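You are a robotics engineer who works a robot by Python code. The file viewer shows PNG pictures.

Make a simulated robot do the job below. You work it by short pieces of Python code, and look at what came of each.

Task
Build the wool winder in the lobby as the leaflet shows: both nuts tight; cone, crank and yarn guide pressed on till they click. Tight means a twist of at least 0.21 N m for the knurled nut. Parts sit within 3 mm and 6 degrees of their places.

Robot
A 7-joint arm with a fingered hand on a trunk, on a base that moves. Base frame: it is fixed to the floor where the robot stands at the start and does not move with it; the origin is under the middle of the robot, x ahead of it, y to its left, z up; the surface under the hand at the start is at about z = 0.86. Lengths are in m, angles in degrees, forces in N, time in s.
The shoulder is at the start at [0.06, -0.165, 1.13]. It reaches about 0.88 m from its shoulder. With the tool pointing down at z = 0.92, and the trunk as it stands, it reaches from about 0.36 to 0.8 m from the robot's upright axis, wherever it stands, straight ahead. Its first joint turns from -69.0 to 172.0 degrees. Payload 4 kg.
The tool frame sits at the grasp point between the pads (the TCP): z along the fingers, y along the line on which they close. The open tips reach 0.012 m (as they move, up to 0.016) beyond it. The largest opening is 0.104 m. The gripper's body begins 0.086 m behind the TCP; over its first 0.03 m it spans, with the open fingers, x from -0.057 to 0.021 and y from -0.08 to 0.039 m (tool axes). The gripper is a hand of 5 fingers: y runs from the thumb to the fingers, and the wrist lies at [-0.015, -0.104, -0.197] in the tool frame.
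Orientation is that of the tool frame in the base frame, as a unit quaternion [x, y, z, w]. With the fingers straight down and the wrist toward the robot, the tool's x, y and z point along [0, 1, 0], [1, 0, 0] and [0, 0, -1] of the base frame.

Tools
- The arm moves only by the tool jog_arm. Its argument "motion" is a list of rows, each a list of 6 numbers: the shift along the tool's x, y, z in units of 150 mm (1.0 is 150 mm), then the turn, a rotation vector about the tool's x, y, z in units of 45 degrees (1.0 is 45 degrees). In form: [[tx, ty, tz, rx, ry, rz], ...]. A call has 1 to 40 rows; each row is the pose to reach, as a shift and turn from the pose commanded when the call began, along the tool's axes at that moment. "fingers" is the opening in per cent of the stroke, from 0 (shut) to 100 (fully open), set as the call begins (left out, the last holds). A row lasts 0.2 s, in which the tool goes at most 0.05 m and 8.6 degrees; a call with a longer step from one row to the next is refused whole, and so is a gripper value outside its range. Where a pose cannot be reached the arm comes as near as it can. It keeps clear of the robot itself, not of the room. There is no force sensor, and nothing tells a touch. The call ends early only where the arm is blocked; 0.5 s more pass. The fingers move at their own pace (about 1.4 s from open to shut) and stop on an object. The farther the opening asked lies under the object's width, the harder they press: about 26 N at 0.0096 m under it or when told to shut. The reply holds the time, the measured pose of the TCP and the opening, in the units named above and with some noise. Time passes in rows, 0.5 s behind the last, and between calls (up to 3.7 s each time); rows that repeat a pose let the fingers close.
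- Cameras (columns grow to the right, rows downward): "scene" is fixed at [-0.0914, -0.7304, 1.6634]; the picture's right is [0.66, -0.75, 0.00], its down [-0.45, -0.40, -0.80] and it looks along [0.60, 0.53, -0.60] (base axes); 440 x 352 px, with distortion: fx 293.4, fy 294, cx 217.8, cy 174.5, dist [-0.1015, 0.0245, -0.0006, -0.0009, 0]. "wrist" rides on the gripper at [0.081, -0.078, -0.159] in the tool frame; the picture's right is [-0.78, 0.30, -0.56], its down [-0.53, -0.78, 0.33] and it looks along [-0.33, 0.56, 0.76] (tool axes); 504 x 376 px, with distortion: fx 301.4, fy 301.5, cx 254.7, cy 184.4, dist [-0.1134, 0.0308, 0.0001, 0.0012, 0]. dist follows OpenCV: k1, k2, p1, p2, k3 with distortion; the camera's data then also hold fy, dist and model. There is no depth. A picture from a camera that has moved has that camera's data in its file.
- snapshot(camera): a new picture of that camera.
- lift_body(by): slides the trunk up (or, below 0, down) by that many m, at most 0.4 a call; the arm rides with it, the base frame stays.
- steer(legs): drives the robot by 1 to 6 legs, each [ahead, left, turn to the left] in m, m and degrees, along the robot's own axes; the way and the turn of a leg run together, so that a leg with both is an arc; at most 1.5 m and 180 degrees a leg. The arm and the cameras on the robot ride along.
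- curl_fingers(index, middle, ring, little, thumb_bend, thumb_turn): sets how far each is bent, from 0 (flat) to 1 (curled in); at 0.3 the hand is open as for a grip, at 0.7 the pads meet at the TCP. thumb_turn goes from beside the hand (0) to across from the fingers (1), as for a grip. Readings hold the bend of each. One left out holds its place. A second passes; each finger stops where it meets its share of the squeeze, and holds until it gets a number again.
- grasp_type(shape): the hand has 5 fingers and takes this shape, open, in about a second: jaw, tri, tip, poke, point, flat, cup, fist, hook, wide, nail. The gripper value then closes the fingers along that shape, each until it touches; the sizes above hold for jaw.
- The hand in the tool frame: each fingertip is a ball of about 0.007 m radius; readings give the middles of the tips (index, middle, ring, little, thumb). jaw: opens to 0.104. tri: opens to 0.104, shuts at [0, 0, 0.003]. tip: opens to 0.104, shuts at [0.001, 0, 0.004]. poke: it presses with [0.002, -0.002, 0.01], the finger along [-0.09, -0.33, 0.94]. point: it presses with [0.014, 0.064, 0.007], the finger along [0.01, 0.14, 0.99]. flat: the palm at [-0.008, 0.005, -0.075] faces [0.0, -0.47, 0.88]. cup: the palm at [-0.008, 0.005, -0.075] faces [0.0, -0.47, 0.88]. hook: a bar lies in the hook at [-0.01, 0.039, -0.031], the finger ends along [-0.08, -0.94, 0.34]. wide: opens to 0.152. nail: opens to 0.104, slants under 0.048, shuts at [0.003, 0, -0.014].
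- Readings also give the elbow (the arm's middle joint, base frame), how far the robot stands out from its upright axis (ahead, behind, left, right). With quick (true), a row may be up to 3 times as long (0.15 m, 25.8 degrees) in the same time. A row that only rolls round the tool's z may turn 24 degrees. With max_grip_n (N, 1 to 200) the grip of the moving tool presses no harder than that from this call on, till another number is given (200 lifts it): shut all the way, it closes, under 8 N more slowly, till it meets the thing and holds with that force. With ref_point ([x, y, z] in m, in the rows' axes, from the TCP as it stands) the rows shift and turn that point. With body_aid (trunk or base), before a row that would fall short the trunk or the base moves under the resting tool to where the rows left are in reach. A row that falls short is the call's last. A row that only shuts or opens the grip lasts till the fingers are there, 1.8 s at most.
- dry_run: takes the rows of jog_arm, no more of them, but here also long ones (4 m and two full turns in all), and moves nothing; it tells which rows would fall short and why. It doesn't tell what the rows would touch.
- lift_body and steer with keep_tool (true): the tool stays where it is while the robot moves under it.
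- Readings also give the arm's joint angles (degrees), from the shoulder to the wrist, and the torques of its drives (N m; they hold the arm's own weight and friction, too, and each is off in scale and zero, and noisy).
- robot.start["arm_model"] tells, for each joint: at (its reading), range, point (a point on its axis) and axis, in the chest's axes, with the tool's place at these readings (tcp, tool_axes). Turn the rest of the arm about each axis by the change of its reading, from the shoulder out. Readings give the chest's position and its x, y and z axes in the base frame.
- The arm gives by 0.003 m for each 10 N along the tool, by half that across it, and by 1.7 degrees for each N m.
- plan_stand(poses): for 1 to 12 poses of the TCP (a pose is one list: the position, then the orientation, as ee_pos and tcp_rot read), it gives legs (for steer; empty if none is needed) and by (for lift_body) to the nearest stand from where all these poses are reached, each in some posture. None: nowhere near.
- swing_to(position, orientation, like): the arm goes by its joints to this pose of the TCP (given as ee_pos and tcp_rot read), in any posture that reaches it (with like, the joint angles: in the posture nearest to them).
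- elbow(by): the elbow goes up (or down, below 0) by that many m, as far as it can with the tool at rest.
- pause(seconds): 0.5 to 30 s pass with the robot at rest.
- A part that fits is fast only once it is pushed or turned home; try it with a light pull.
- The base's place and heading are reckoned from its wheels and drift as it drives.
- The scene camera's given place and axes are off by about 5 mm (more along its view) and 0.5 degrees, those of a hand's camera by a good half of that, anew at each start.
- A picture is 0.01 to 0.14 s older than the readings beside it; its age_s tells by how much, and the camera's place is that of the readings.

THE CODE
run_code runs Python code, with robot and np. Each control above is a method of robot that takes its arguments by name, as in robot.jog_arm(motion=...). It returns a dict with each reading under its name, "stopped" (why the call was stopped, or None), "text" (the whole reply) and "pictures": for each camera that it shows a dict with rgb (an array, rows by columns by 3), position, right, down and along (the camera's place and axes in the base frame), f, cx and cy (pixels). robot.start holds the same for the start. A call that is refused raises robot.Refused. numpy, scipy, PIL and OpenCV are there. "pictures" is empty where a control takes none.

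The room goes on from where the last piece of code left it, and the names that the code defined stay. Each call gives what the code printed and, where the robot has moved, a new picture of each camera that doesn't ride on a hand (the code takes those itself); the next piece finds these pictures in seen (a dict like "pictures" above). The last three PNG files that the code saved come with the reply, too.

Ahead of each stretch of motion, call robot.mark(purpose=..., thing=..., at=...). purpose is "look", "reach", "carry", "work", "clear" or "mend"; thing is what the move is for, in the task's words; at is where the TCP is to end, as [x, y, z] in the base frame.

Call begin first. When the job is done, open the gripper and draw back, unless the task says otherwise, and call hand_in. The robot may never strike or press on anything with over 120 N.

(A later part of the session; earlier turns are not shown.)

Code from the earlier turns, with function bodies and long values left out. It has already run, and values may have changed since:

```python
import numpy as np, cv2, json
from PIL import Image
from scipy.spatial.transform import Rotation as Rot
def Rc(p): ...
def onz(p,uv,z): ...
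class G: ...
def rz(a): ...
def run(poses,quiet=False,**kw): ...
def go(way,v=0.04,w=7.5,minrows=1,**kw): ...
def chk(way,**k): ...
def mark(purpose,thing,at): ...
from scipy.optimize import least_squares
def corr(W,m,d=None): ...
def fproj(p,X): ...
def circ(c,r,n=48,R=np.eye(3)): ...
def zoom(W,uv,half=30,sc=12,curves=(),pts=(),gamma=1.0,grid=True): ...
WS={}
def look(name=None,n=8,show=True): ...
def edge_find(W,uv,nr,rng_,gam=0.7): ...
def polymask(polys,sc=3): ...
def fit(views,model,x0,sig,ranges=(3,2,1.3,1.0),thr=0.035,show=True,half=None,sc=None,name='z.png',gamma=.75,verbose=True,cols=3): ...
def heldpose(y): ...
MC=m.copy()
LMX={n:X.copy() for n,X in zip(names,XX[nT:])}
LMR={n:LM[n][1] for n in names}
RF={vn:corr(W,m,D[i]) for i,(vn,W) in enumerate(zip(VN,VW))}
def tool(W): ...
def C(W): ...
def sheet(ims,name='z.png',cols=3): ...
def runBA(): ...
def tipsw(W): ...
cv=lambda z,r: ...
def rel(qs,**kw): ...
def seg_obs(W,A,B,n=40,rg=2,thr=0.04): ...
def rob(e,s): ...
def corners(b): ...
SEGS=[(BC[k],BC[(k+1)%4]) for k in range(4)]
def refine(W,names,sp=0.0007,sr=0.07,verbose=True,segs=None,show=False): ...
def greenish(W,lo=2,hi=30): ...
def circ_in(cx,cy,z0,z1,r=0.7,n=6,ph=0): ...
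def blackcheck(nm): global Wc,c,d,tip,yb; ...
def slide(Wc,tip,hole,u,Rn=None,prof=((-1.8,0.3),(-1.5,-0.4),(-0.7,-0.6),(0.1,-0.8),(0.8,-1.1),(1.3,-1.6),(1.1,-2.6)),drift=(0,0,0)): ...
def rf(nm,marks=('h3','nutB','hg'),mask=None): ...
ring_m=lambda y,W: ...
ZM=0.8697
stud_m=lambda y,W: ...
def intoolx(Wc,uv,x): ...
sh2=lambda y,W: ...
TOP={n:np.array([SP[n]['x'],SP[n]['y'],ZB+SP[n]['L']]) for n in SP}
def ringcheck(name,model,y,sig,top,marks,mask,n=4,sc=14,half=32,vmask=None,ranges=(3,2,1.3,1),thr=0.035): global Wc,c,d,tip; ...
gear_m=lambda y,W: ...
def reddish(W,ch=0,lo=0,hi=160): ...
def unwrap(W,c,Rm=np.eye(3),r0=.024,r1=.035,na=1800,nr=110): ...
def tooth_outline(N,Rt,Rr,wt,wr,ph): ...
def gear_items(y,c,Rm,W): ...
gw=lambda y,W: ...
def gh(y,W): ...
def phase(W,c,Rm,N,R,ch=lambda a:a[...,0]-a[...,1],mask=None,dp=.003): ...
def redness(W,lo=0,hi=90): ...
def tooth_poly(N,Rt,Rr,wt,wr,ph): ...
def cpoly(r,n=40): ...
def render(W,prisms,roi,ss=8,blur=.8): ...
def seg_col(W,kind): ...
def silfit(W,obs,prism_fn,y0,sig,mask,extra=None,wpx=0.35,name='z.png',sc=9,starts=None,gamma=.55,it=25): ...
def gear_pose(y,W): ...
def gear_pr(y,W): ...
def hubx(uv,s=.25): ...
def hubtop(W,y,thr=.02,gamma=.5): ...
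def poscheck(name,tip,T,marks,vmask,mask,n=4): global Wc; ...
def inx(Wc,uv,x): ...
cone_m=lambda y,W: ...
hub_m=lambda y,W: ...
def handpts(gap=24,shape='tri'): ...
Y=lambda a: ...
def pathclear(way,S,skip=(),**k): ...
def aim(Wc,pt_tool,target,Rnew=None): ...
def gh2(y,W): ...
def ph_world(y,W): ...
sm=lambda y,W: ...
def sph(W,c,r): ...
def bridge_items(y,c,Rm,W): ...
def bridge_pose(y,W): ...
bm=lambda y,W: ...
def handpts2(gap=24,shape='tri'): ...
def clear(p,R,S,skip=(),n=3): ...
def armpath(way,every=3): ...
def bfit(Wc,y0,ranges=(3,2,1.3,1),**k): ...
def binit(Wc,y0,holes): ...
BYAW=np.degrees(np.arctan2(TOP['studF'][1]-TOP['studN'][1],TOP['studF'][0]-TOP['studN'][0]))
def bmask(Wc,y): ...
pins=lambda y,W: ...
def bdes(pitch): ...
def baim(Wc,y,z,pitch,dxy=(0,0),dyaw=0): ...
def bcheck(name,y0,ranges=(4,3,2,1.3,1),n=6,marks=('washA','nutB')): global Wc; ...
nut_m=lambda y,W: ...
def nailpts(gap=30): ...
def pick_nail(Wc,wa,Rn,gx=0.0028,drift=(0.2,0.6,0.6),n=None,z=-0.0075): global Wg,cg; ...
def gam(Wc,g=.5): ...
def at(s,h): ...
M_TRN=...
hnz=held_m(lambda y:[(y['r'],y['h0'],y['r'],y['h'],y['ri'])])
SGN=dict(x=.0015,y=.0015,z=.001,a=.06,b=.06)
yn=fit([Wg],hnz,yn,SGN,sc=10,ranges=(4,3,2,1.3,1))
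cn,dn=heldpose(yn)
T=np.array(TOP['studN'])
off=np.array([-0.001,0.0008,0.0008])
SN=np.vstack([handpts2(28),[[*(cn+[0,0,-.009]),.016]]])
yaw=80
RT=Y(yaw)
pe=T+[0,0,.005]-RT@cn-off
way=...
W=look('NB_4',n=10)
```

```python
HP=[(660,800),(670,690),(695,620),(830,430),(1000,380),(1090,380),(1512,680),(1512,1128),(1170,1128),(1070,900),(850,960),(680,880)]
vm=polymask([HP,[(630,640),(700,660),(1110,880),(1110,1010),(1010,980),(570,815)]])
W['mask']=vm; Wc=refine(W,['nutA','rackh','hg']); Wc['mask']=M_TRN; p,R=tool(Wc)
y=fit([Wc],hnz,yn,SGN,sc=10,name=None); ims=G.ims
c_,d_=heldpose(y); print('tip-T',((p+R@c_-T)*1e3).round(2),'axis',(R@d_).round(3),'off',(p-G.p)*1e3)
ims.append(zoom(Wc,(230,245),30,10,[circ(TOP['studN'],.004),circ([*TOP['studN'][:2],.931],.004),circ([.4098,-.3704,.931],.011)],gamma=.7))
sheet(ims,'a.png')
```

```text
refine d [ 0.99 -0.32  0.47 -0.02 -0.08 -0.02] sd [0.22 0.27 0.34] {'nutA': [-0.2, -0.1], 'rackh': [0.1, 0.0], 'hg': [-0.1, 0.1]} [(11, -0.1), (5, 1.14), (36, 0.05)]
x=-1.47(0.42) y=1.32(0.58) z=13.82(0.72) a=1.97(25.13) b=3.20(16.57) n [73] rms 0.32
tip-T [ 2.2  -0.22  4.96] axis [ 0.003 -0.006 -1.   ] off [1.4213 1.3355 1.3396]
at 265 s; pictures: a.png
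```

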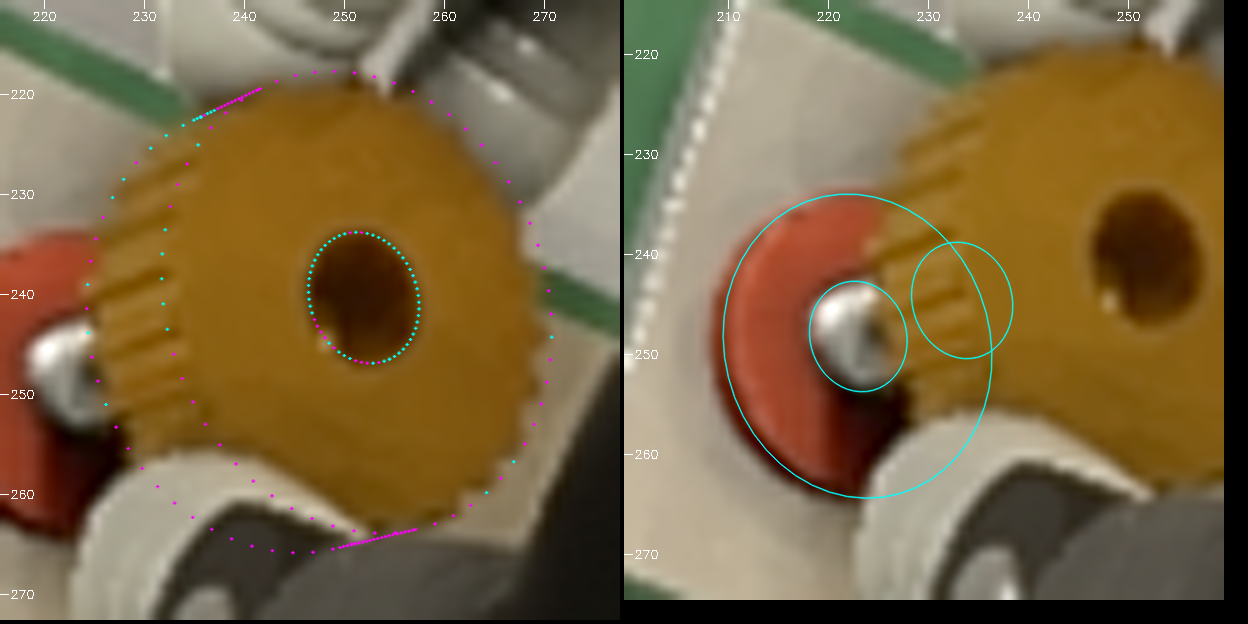

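```python
yn=dict(y,x=-.0014,y=.0014,z=.0137); cn,dn=heldpose(yn)
ws=[aim(Wc,cn,T+np.array([0.2,0,z])*1e-3) for z in (2.5,0.8,-0.8,-2.5)]
run(ws)
Wc=poscheck('NB_5',cn,T,['nutA','rackh','hg'],vm,M_TRN,n=8); p,R=tool(Wc)
y=fit([Wc],hnz,yn,dict(SGN,x=.0007,y=.0007),sc=10)
c_,d_=heldpose(y); print('tip-T',((p+R@c_-T)*1e3).round(2),'axis',(R@d_).round(3), G.last['joint torques'])
```

```text
t 266.7 stop None pos [ 0.4065 -0.3725  0.9557] err mm [-0.1 -0.2 -0.2] rot [-0.1  0.1  0. ] gap 0.0218 q [82.2, 87.6, -96.5, 96.9, 125.6, -67.1, -82.8]
tool [ 0.4067 -0.3715  0.9572] off mm [0.04 0.8  1.34] rot [-0.28  0.07 -0.14]
refine d [ 1.82 -0.28 -0.66 -0.04 -0.05  0.07] sd [0.21 0.18 0.29] {'nutA': [-0.1, 0.1], 'rackh': [-0.0, -0.1], 'hg': [-0.1, 0.1]} [(4, 0.09), (9, -0.01), (10, 0.1), (34, 0.14)]
p [ 408.56 -371.8   956.58] off [1.91 0.52 0.71] tip-T [ 0.67 -0.82 -3.13]
x=-1.25(0.36) y=1.45(0.45) z=13.34(0.62) a=-23.08(20.71) b=-0.62(16.14) n [68] rms 0.33
tip-T [ 0.53 -0.73 -2.77] axis [ 0.002  0.019 -1.   ] [8.24, 2.45, 7.09, 0.16, 0.5, 0.23, 0.0]
at 267 s; pictures: scene, z.png
```

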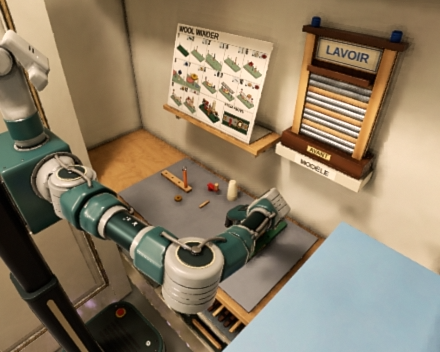

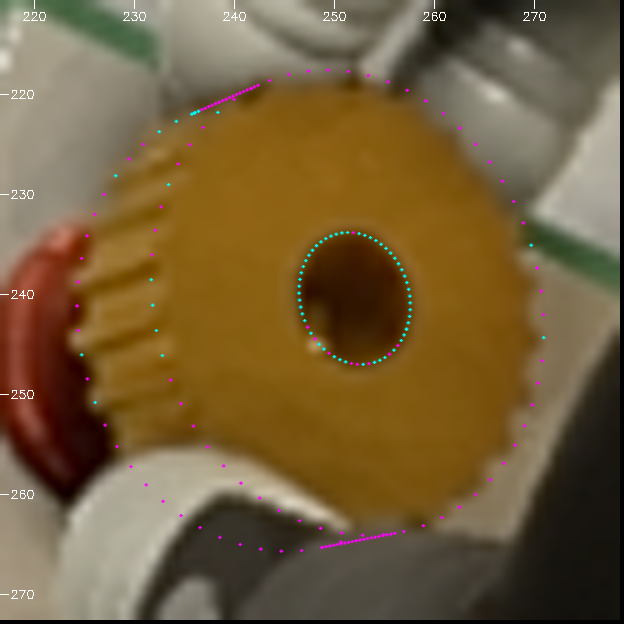

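```python
def nutcheck(name,marks=('nutA','rackh','hg'),vmask=None,n=8,show=True):
    global Wc,y,p,R
    Wc=poscheck(name,cn,T,list(marks),vm if vmask is None else vmask,M_TRN,n=n); p,R=tool(Wc)
    y=fit([Wc],hnz,yn,dict(SGN,x=.0007,y=.0007,z=.0015),sc=10,name='z.png' if show else None)
    c_,d_=heldpose(y); print('nut-T',((p+R@c_-T)*1e3).round(2),'axis',(R@d_).round(3), G.last['joint torques'])
rel([(-0.1,0.4,-1.5),(-0.1,0.4,-3.2),(-0.1,0.4,-5)])
nutcheck('NB_6')
```

```text
t 267.7 stop None pos [ 0.4064 -0.371   0.9531] err mm [-0.1  0.9  2.2] rot [-0.1  0.1  0. ] gap 0.0219 q [81.8, 87.5, -96.7, 96.8, 125.6, -66.5, -83.3]
tool [ 0.4077 -0.3715  0.9509] off mm [1.18 0.39 0.07] rot [-0.29 -0.02  0.05]
refine d [ 0.41  0.06  0.61  0.   -0.06 -0.05] sd [0.21 0.22 0.34] {'nutA': [-0.1, -0.1], 'rackh': [0.2, 0.3], 'hg': [-0.1, 0.2]} [(6, -0.1), (11, 0.08), (39, 0.04)]
p [ 408.35 -371.54  951.65] off [1.8  0.38 0.79] tip-T [ 0.48 -0.55 -8.05]
x=-1.50(0.36) y=1.48(0.47) z=13.33(0.67) a=-32.21(20.91) b=15.20(16.82) n [76] rms 0.33
nut-T [ 0.59 -0.48 -7.69] axis [ 0.021  0.026 -0.999] [8.06, 2.14, 7.23, -0.06, 0.63, 0.26, -0.03]
at 268 s; pictures: scene, z.png
```

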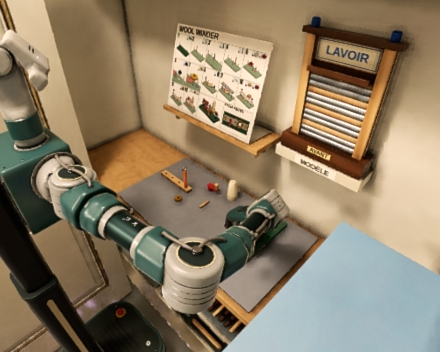

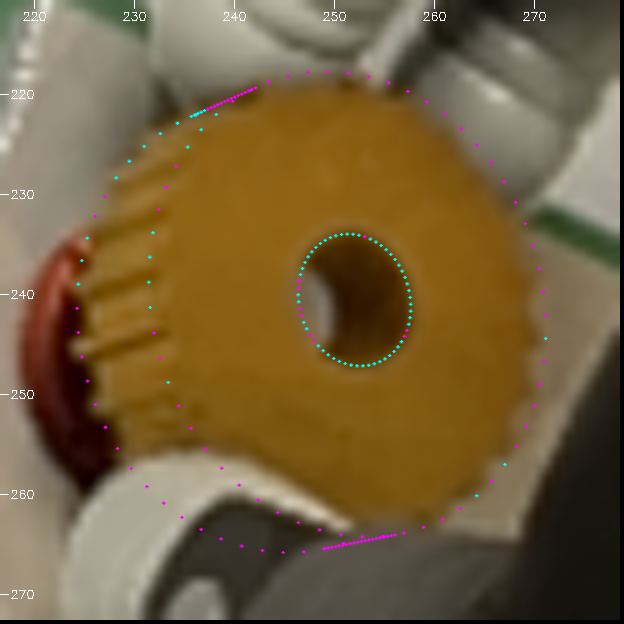

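```python
rel([(-0.1,0.1,-1.7),(-0.1,0.1,-3.4),(-0.1,0.1,-5)])
nutcheck('NB_7')
```

```text
t 268.8 stop None pos [ 0.4063 -0.3721  0.9501] err mm [-0.1 -0.3  4.2] rot [-0.1 -0.  -0.1] gap 0.0221 q [81.3, 87.4, -96.9, 96.5, 125.8, -66.0, -83.7]
tool [ 0.4083 -0.3716  0.9489] off mm [1.86 0.19 3.09] rot [-0.28 -0.02 -0.03]
refine d [-0.29  0.41 -0.04 -0.01 -0.05 -0.05] sd [0.21 0.24 0.34] {'nutA': [-0.1, 0.1], 'rackh': [0.2, 0.0], 'hg': [-0.1, 0.0]} [(4, -0.15), (4, 0.12), (39, -0.07)]
p [ 408.21 -371.33  948.97] off [1.76 0.49 3.11] tip-T [  0.34  -0.35 -10.73]
x=-1.65(0.37) y=1.71(0.48) z=12.02(0.72) a=-39.45(24.24) b=47.99(22.00) n [64] rms 0.3
nut-T [ 0.64 -0.08 -9.06] axis [ 0.054  0.027 -0.998] [7.1, 2.06, 6.09, -0.52, 0.13, 0.29, -0.08]
at 269 s; pictures: scene, z.png
```

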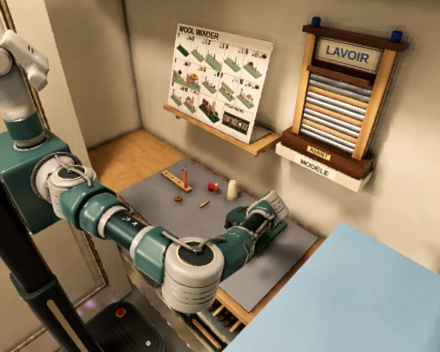

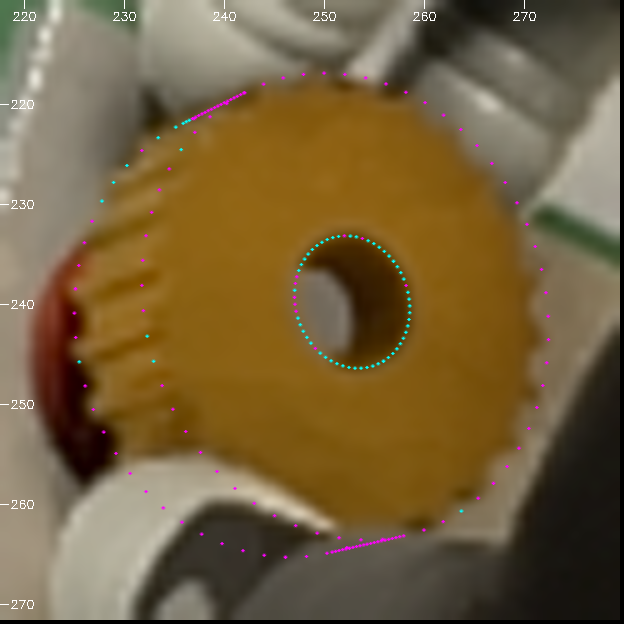

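```python
def offN(yaw):
    a=np.radians(yaw); b=np.array([-1.45,-1.69]); 
    return (np.array([0.39,2.22])+np.array([[np.cos(a),-np.sin(a)],[np.sin(a),np.cos(a)]])@b)*1e-3
def spose(yaw,z,c,T,offf):
    Rw=Y(yaw); xy=T[:2]-(Rw@np.r_[c[:2],0])[:2]-offf(yaw)
    return (np.r_[xy,z],G.rfix.T@Rw)
cn=np.array([-.0014,.0014,.013])
e0=spose(80,G.p[2],cn,T,offN); print((e0[0]-G.p)*1e3, np.degrees(Rot.from_matrix(e0[1]@G.R.T).as_rotvec()))
z0=G.p[2]
mark('work','knurled nut',(0.4095,-0.370,0.945))
ys=[76,68,60,52,44,36,28,20,12,4,0]
run([spose(a,z0+0.0004,cn,T,offN) for a in ys])
W=look('NB_8',n=8); print(G.last['joint torques'],G.last['bend'])
```

```text
[-0.3732  0.2842  0.    ] [-0.  0. -0.]
t 271.8 stop None pos [ 0.4095 -0.3681  0.9472] err mm [0.3 0.9 0.9] rot [ 0.1 -0.1 -0.2] gap 0.0214 q [77.7, 99.6, -97.2, 125.9, 55.3, -42.2, 41.6]
tool [ 0.4076 -0.3679  0.9483] off mm [-1.52  1.16  2.04] rot [-0.04 -0.12 -0.11]
[4.13, 3.61, 6.75, 0.33, -0.55, 0.49, -0.01] [0.63, 0.61, 0.99, 1.0, 0.61, 1.0]
at 272 s; pictures: scene, w.png
```

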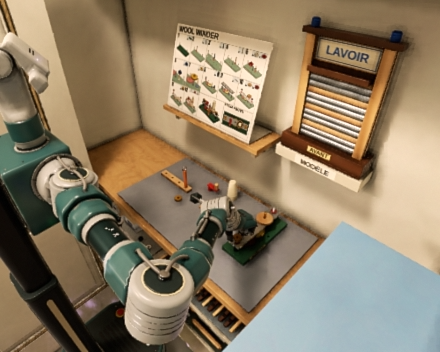

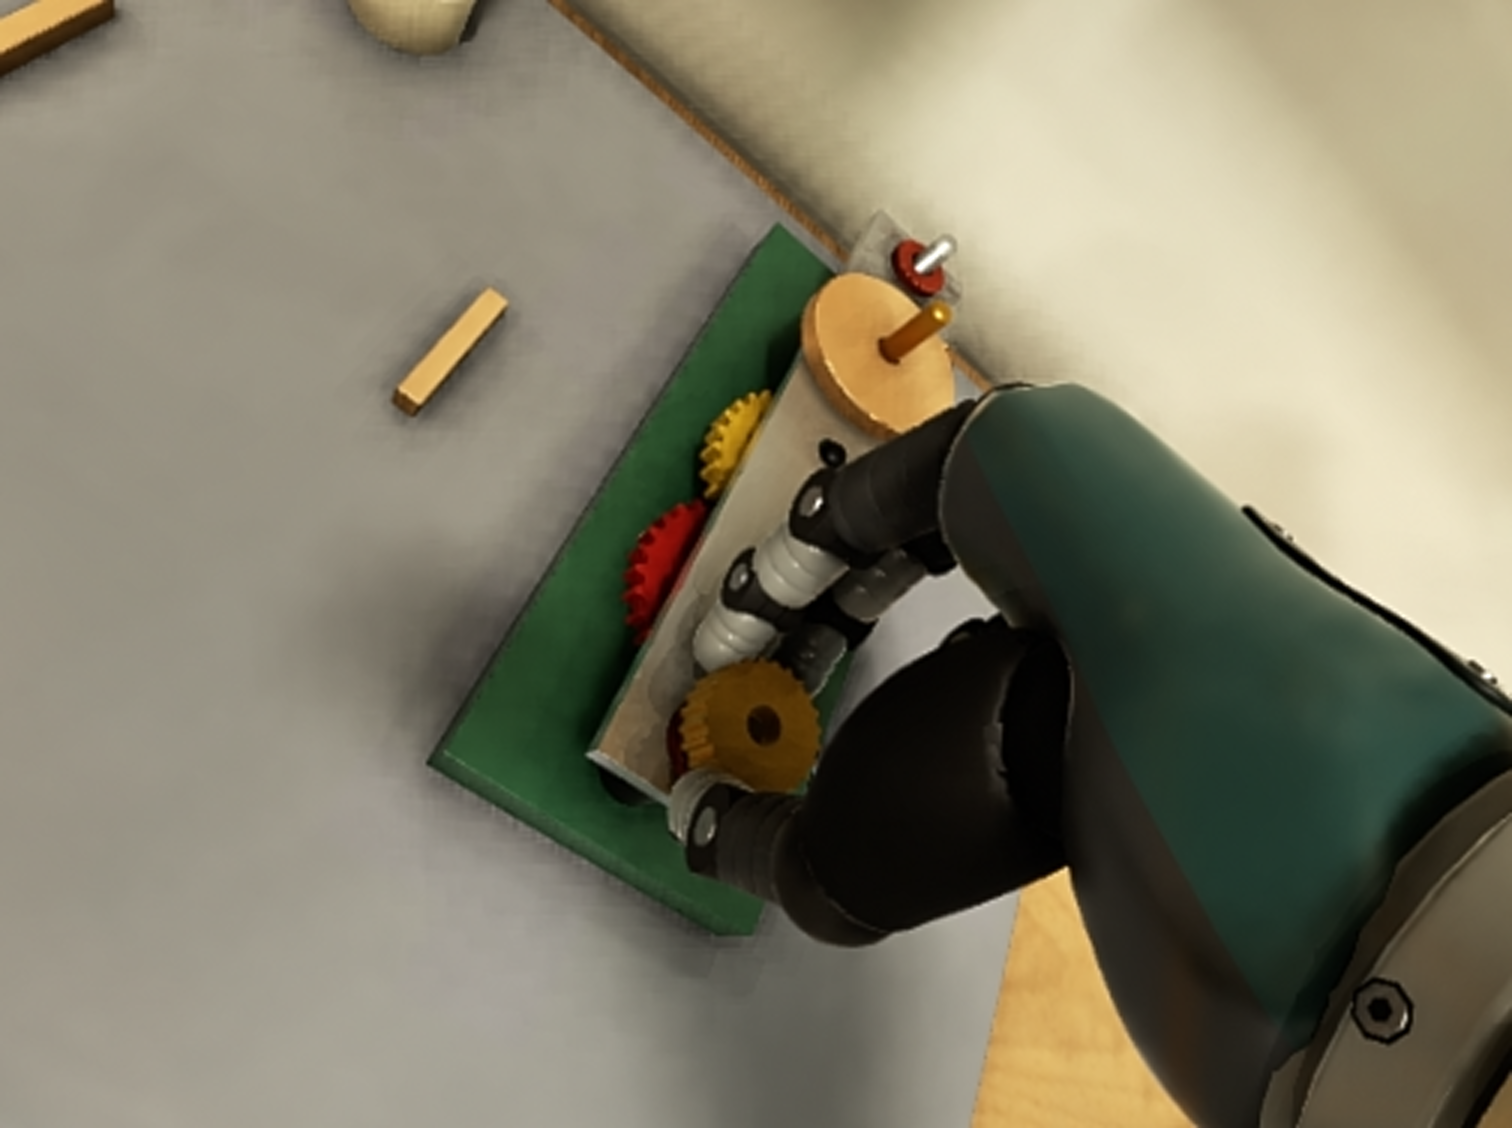

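```python
vm0=polymask([HP,[(585,755),(810,290),(880,205),(965,290),(960,420),(800,800),(670,810)]])
W['mask']=vm0; Wc=refine(W,[]); Wc['mask']=M_TRN; p,R=tool(Wc); print(p*1e3,(p-G.p)*1e3)
nut_w=lambda y,W:[((y['x'],y['y'],y['z']),np.eye(3),[(y['r'],y['h0'],y['r'],y['h'],y['ri'])],())]
def nutz(Wc,T,z0=0.936,name='z.png',g=1):
    return fit([Wc if g==1 else gam(Wc,g)],nut_w,dict(x=T[0],y=T[1],z=z0,r=.0147,h0=.0054,h=.015,ri=.0042),dict(x=.0003,y=.0003,z=.003),sc=10,ranges=(4,3,2,1.3,1),name=name)
q=nutz(Wc,T,name=None); ims=G.ims
print('in tool',R.T@(np.array([q['x'],q['y'],q['z']])-p)*1e3)
ims.append(zoom(Wc,(254,242),12,24,[circ(TOP['studN'],.003)],gamma=.5))
W7=WS['NB_7']; W7['mask']=vm; W7c=refine(W7,['nutA','rackh','hg']); W7c['mask']=M_TRN
q7=nutz(W7c,T,name=None); ims+=G.ims
ims.append(zoom(W7c,(254,242),12,24,[circ(TOP['studN'],.003)],gamma=.5))
sheet(ims,'a.png',2)
```

```text
refine d [-0.02 -1.74  0.4  -0.08 -0.01 -0.01] sd [0.21 0.3  0.4 ]  [(38, 0.05), (9, -0.01), (26, -0.0)]
[ 407.6402 -369.8372  948.8278] [-1.5198 -0.8072  2.564 ]
x=409.46(0.25) y=-370.04(0.25) z=938.85(0.45) n [25] rms 0.45
in tool [-0.1997  1.8028  9.9837]
refine d [-0.29  0.41 -0.04 -0.01 -0.05 -0.05] sd [0.21 0.24 0.34] {'nutA': [-0.1, 0.1], 'rackh': [0.2, 0.0], 'hg': [-0.1, 0.0]} [(4, -0.15), (4, 0.12), (39, -0.07)]
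x=409.57(0.23) y=-370.14(0.17) z=936.71(0.40) n [61] rms 0.33
at 272 s; pictures: a.png
```

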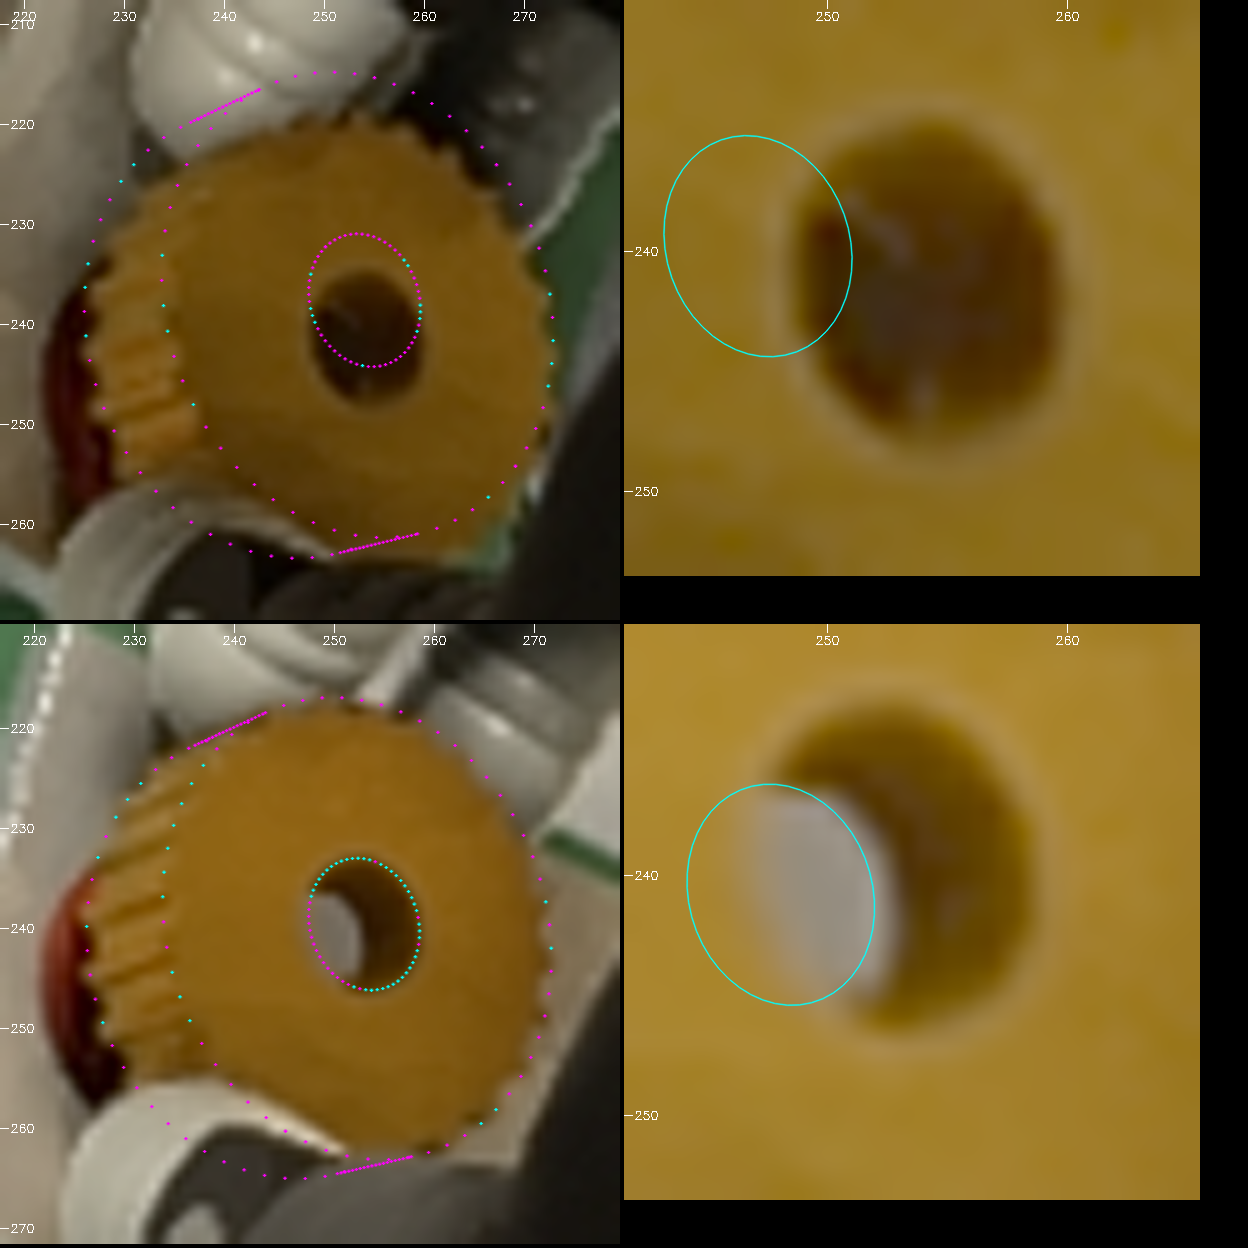

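```python
print(SEGS)
# corners of the near stick from refined earlier views
Wa=RF['wB_n4']
ims=[zoom(Wa,(92,133),36,8,gamma=.8),zoom(C(W),(150,116),30,9,gamma=.8)]
Wu=C(W)
for Wk in (Wu,Wc):
    ims.append(zoom(Wk,(305,100),28,10,[circ(TOP['brass'],.003),circ(TOP['studF'],.003),circ([*TOP['studF'][:2],.931],.011),circ([.552,-.3787,.934],.029)],gamma=.8))
    ims.append(zoom(Wk,(160,245),28,10,[np.linspace(A,B,30) for A,B in SEGS],gamma=.6))
sheet(ims,'a.png',3)
```

```text
[(array([ 0.3902, -0.324 ,  0.8877]), array([ 0.6298, -0.3382,  0.8877])), (array([ 0.6298, -0.3382,  0.8877]), array([ 0.6241, -0.435 ,  0.8877])), (array([ 0.6241, -0.435 ,  0.8877]), array([ 0.3845, -0.4207,  0.8877])), (array([ 0.3845, -0.4207,  0.8877]), array([ 0.3902, -0.324 ,  0.8877]))]
at 272 s; pictures: a.png
```

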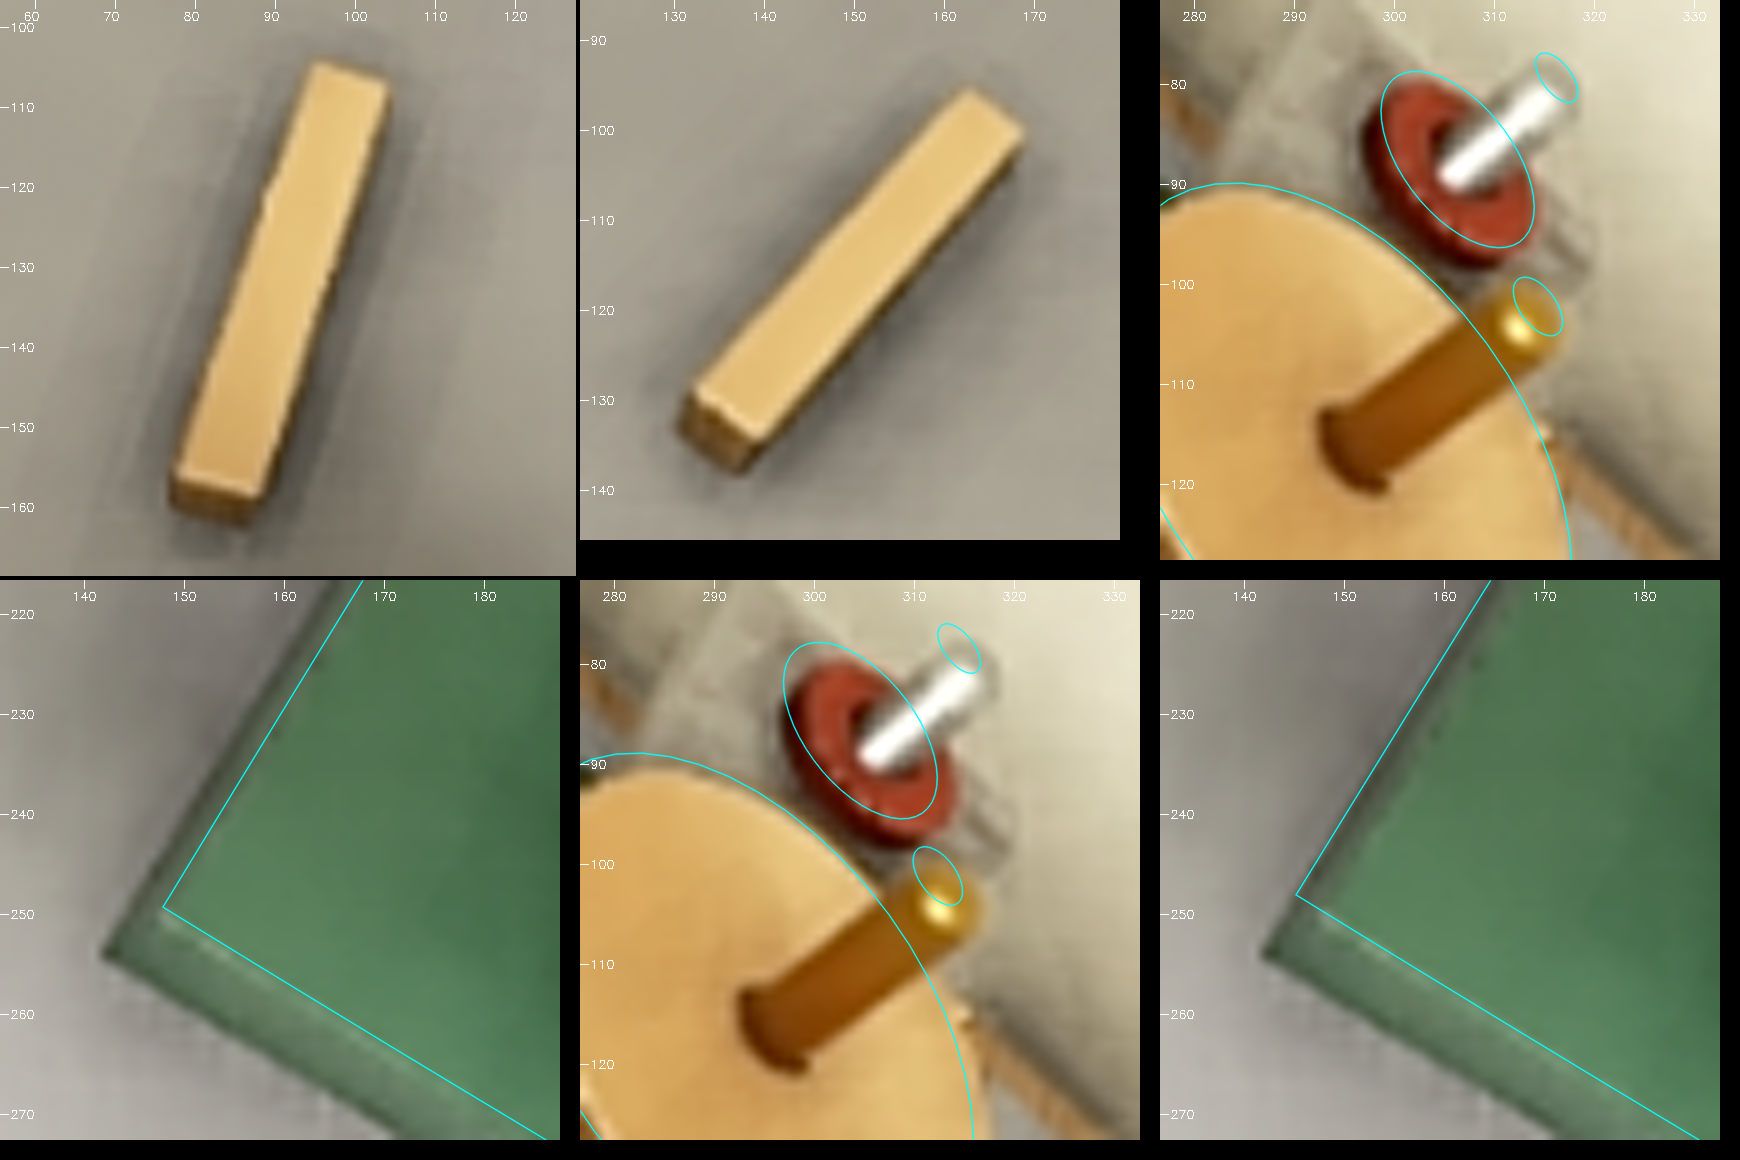

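```python
print(LMX, LMR)
# near stick: top face outline from a refined view
Wa=RF['wB_n4']
cs=np.array([onz(Wa,uv,ZM+.008) for uv in ((94.8,104.2),(104.3,107.2),(88.5,159),(77.6,156))]); print(cs)
Wb=C(W); print(np.array([onz(Wb,uv,ZM+.008) for uv in ((162.5,95.3),(169,100.3),(139,134.6),(132,129))]))
y=fit([dict(Wu,mask=M_TRN)],hnz,dict(yn,z=.012,x=-.002,y=.001),dict(SGN,z=.0015),sc=10,ranges=(4,3,2,1.3,1))
p,R=tool(Wu); c_,d_=heldpose(y); print('nut-T',((p+R@c_-T)*1e3).round(2),'axis',(R@d_).round(3))
```

```text
{'h1': array([ 0.4634, -0.3734,  0.8877]), 'h2': array([ 0.5075, -0.3761,  0.8877]), 'h3': array([ 0.5515, -0.3788,  0.8877]), 'hg': array([ 0.5271, -0.4175,  0.8877]), 'washA': array([ 0.4492, -0.2267,  0.8752]), 'washB': array([ 0.4962, -0.255 ,  0.8752]), 'nutB': array([ 0.5721, -0.2577,  0.8847]), 'nutA': array([ 0.459 , -0.0344,  0.8846]), 'blue': array([ 0.5448, -0.0978,  0.8865]), 'yel': array([0.5968, 0.1233, 0.8944]), 'rackh': array([0.5312, 0.0812, 0.8835])} {'h1': 0.0041, 'h2': 0.0041, 'h3': 0.0041, 'hg': 0.0041, 'washA': 0.0047, 'washB': 0.0047, 'nutB': 0.004, 'nutA': 0.004, 'blue': 0.004, 'yel': 0.004, 'rackh': 0.0043, 'white': 0.004, 'spA': 0.0043}
[[ 0.5245 -0.2679  0.8777]
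 [ 0.5243 -0.2756  0.8777]
 [ 0.4746 -0.2733  0.8777]
 [ 0.475  -0.2653  0.8777]]
[[ 0.5237 -0.2685  0.8777]
 [ 0.5233 -0.2759  0.8777]
 [ 0.4734 -0.2728  0.8777]
 [ 0.4742 -0.2655  0.8777]]
x=-1.97(0.51) y=0.92(0.63) z=11.64(0.85) a=-31.57(21.77) b=-6.57(15.91) n [65] rms 0.24
nut-T [-0.93  0.07 -9.33] axis [ 0.033  0.008 -0.999]
at 272 s; pictures: z.png
```

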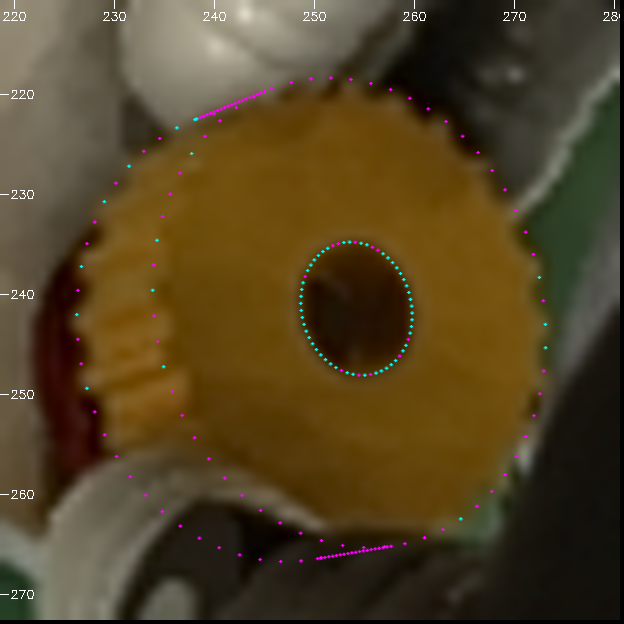

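```python
STICK=[(cs[i],cs[(i+1)%4]) for i in range(4)]
def offN(yaw): return np.array([np.interp(yaw,[-80,-22,0,80],[-1.2,-1.2,-0.6,1.7]),np.interp(yaw,[-80,-22,0,80],[2.0,1.6,1.5,0.5])])*1e-3
z0=G.p[2]
ys=np.r_[-4,np.arange(-12,-80,-8),-80]
run([spose(a,z0+0.0006*a/80,cn,T,offN) for a in ys])
W=look('NB_9',n=8); print(G.last['joint torques'],G.last['bend'])
```

```text
t 274.4 stop None pos [ 0.4113 -0.369   0.9479] err mm [-0.5  1.3  2.2] rot [-0.1 -0.2 -0.1] gap 0.0204 q [83.6, 75.9, -101.2, 124.2, 50.4, -101.0, 130.8]
tool [ 0.411  -0.3685  0.9467] off mm [-0.81  1.82  1.07] rot [-0.02 -0.09 -0.2 ]
[8.7, 0.87, 5.57, 1.7, -0.03, -0.48, -0.08] [0.63, 0.61, 1.0, 1.0, 0.62, 1.0]
at 274 s; pictures: scene, w.png
```

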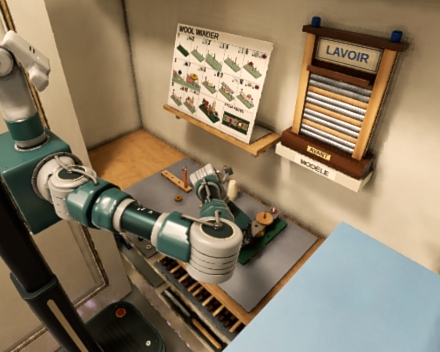

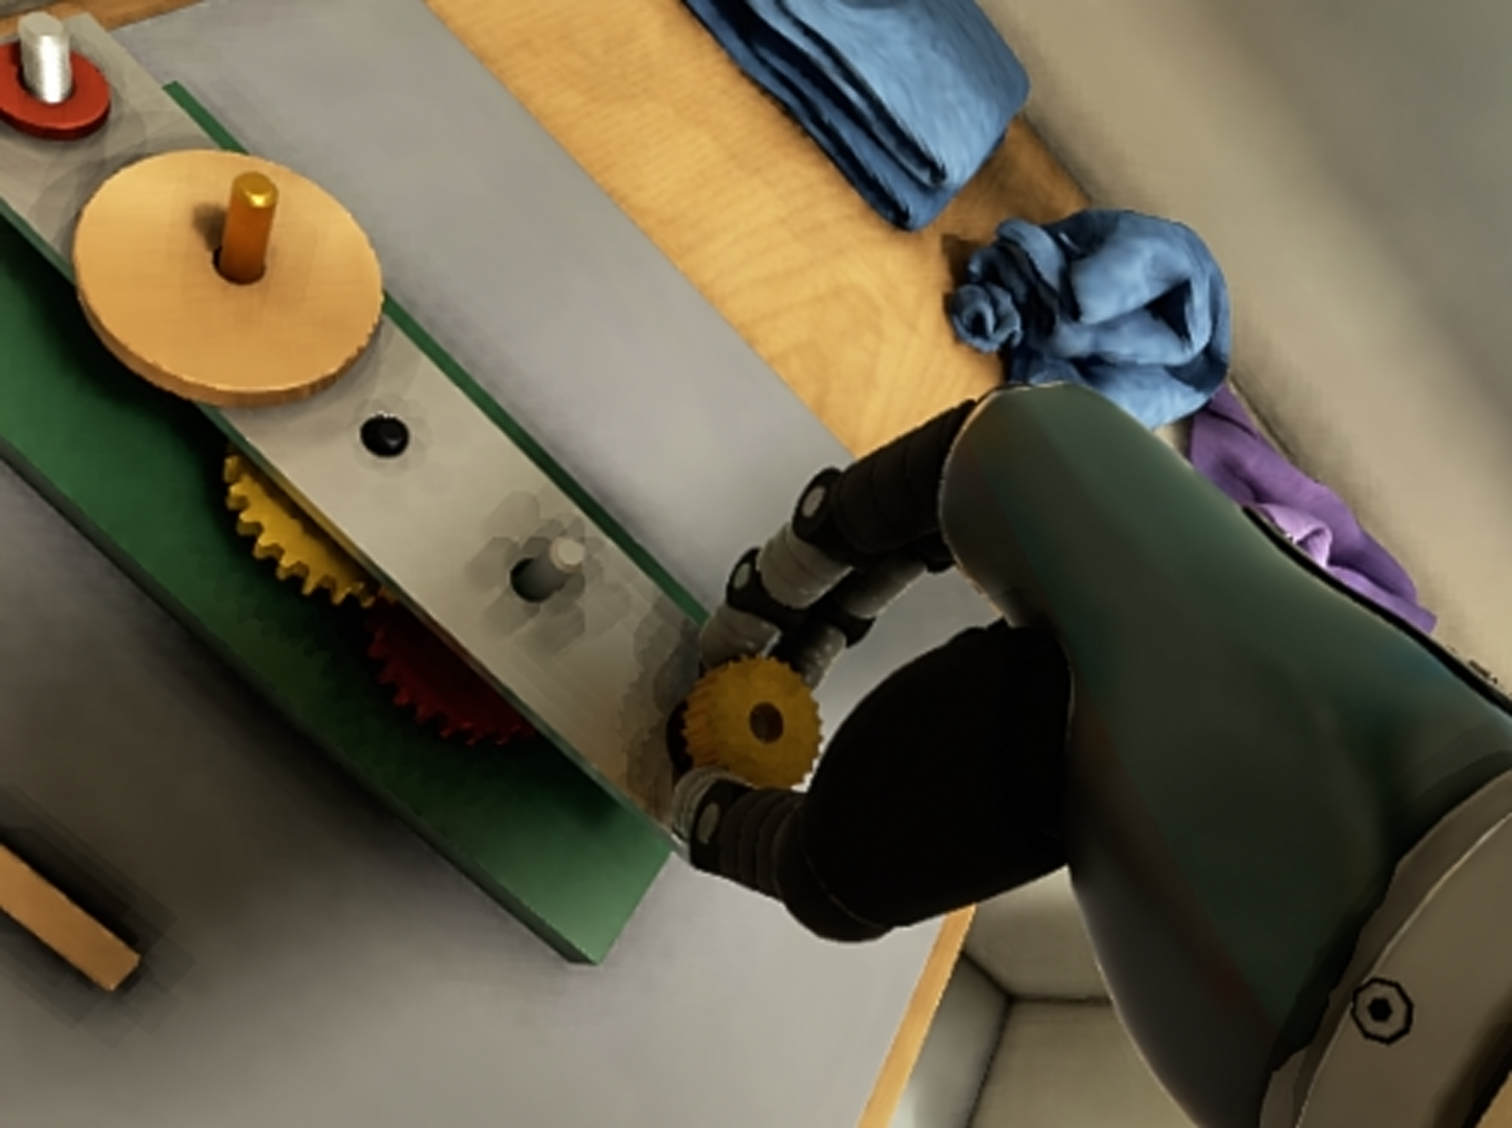

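```python
def curve_obs(W,P,Tn,rg,thr=0.04,mask=None):
    cc=(P-W['position'])@Rc(W); uv=fproj(W,P); tg=fproj(W,P+Tn*1e-4)-uv; tg/=np.linalg.norm(tg,axis=1,keepdims=True)+1e-12; nr=np.c_[-tg[:,1],tg[:,0]]
    V=(uv[:,0]>4)&(uv[:,0]<499)&(uv[:,1]>4)&(uv[:,1]<371)&(cc[:,2]>0.05)&(np.abs(cc[:,:2]/cc[:,2:]).max(1)<1.2)
    if mask is not None:
        mk=cv2.dilate(mask,np.ones((5,5),np.uint8)); V&=mk[np.clip(uv[:,1].round().astype(int),0,375),np.clip(uv[:,0].round().astype(int),0,503)]==0
    i=np.where(V)[0]
    if len(i)==0: return P[i],uv[i],nr[i]
    d,gs=edge_find(W,uv[i],nr[i],rg); ok=gs>thr; i=i[ok]
    return P[i],uv[i]+nr[i]*d[ok,None],nr[i]
def cseg(A,B,n=40):
    t=np.linspace(.06,.94,n)[:,None]; return (A+(B-A)*t,np.tile((B-A)/np.linalg.norm(B-A),(n,1)))
def ccirc(c,r,n=48):
    a=np.linspace(0,2*np.pi,n,endpoint=False); return (np.array(c)+r*np.c_[np.cos(a),np.sin(a),0*a],np.c_[-np.sin(a),np.cos(a),0*a])
def refine2(W,curves,ranges=(2,1.2),sp=0.0007,sr=0.07,show=None):
    """curves: list of (name,(P,T),mask)"""
    sv=np.r_[[sp]*3,[np.radians(sr)]*3]; z=np.zeros(6)
    for rg in ranges:
        q=corr(W,MC,z*sv); q['isC']=True
        ob=[curve_obs(q,P,Tn,rg,mask=m) for _,(P,Tn),m in curves]
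        def rs(z,rep=False):
            q=corr(W,MC,z*sv); o=[z]; rp={}
            for (nm,_,_),(P,u,nr) in zip(curves,ob):
                if len(P)>3:
                    e=((fproj(q,P)-u)*nr).sum(1); o.append(rob(e,.3*max(1,rg/1.5))*min(1,np.sqrt(8/len(P)))); rp[nm]=(len(P),round(float(np.median(e)),2),round(float(np.std(e)),2))
            return rp if rep else np.concatenate(o)
        so=least_squares(rs,z); z=so.x
    q=corr(W,MC,z*sv); q['isC']=True
    print('refine d',(z*sv*np.r_[[1e3]*3,[57.3]*3]).round(2),'sd',(np.sqrt(np.diag(np.linalg.inv(so.jac.T@so.jac)))[:3]*sp*1e3).round(2),rs(z,True))
    if show:
        im=cv2.resize(q['rgb'],None,fx=3,fy=3,interpolation=cv2.INTER_CUBIC).copy()
        for P,u,nr in ob:
            for a in (fproj(q,P) if len(P) else []): cv2.circle(im,(int(round((a[0]*3+1)*16)),int(round((a[1]*3+1)*16))),20,(0,255,255),-1,cv2.LINE_AA,4)
        Image.fromarray(im).save(show)
    return q
MH=polymask([HP])
def occl(W,extra=()):
    """mask of hand + projected bridge, disc and gears"""
    q=C(W); m=MH.copy(); Rb=rz(BYAW) if abs(BYAW)>1 else Rot.from_euler('z',BYAW).as_matrix()
    cb=np.array([(TOP['studN'][0]+TOP['studF'][0])/2,(TOP['studN'][1]+TOP['studF'][1])/2,0])
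    hulls=[np.array([cb+Rb@np.array([sx*.115,sy*.023,0])+[0,0,z] for sx in(-1,1) for sy in(-1,1) for z in(.921,.928)])]
    hulls+=[np.vstack([circ([*c[:2],z],r,16) for z in (z0,z1)]) for c,r,z0,z1 in [((.552,-.3787),.030,.927,.935),(TOP['steel'],.033,.888,.91),(TOP['black'],.033,.888,.915),(TOP['studN'],.012,.888,.946),(TOP['studF'],.012,.888,.946),(TOP['brass'],.005,.93,.96)]+list(extra)]
    for H in hulls:
        cc=(H-q['position'])@Rc(q)
        if cc[:,2].min()<0.03: continue
        pts=[]
        for a in H:
            for b in H[::3]: pts+= [a*(1-t)+b*t for t in (0,.25,.5)]
        pts=np.array(pts); cc=(pts-q['position'])@Rc(q); pts=pts[np.abs(cc[:,:2]/cc[:,2:]).max(1)<1.3]
        if len(pts)>2: cv2.fillConvexPoly(m,cv2.convexHull(np.round(fproj(q,pts)).astype(np.int32)),1)
    return m
def stdcurves(W,segs=(0,1,2,3),washF=True,extra=()):
    m=occl(W,extra)
    cv=[(f'p{i}',cseg(*SEGS[i]),m) for i in segs]+[(f's{i}',cseg(*STICK[i],n=20 if i%2 else 6),m) for i in range(4)]
    cv+=[('disc',ccirc((.552,-.3787,.934),.029),MH),('hg',ccirc(LMX['hg'],.0042,24),m)]
    if washF: cv+=[('washF',ccirc((.6054,-.3818,.931),.011,32),MH)]
    return cv
print(BYAW)
Wc=refine2(W,stdcurves(W),show='a.png'); Wc['mask']=M_TRN; p,R=tool(Wc); print(p*1e3,(p-G.p)*1e3)
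q=nutz(Wc,T,name=None); ims=G.ims; print('in tool',R.T@(np.array([q['x'],q['y'],q['z']])-p)*1e3)
ims.append(zoom(Wc,(254,241),12,24,[circ(TOP['studN'],.003)],gamma=.5)); sheet(ims,'z.png')
```

```text
-3.448791986736233
refine d [ 0.63  0.3   1.07 -0.01 -0.02  0.03] sd [0.27 0.24 0.13] {'p0': (19, -0.24, 0.27), 'p3': (12, -0.05, 0.13), 's1': (11, 0.22, 0.22), 's3': (9, 0.56, 0.16), 'disc': (32, 0.07, 0.29), 'washF': (13, -0.06, 0.19)}
[ 411.7723 -368.2212  947.7932] [-0.0633  2.0569  2.1294]
x=409.65(0.17) y=-369.91(0.23) z=936.20(0.40) n [66] rms 0.32
in tool [-2.3974  1.3088 11.5895]
at 274 s; pictures: a.png, z.png
```

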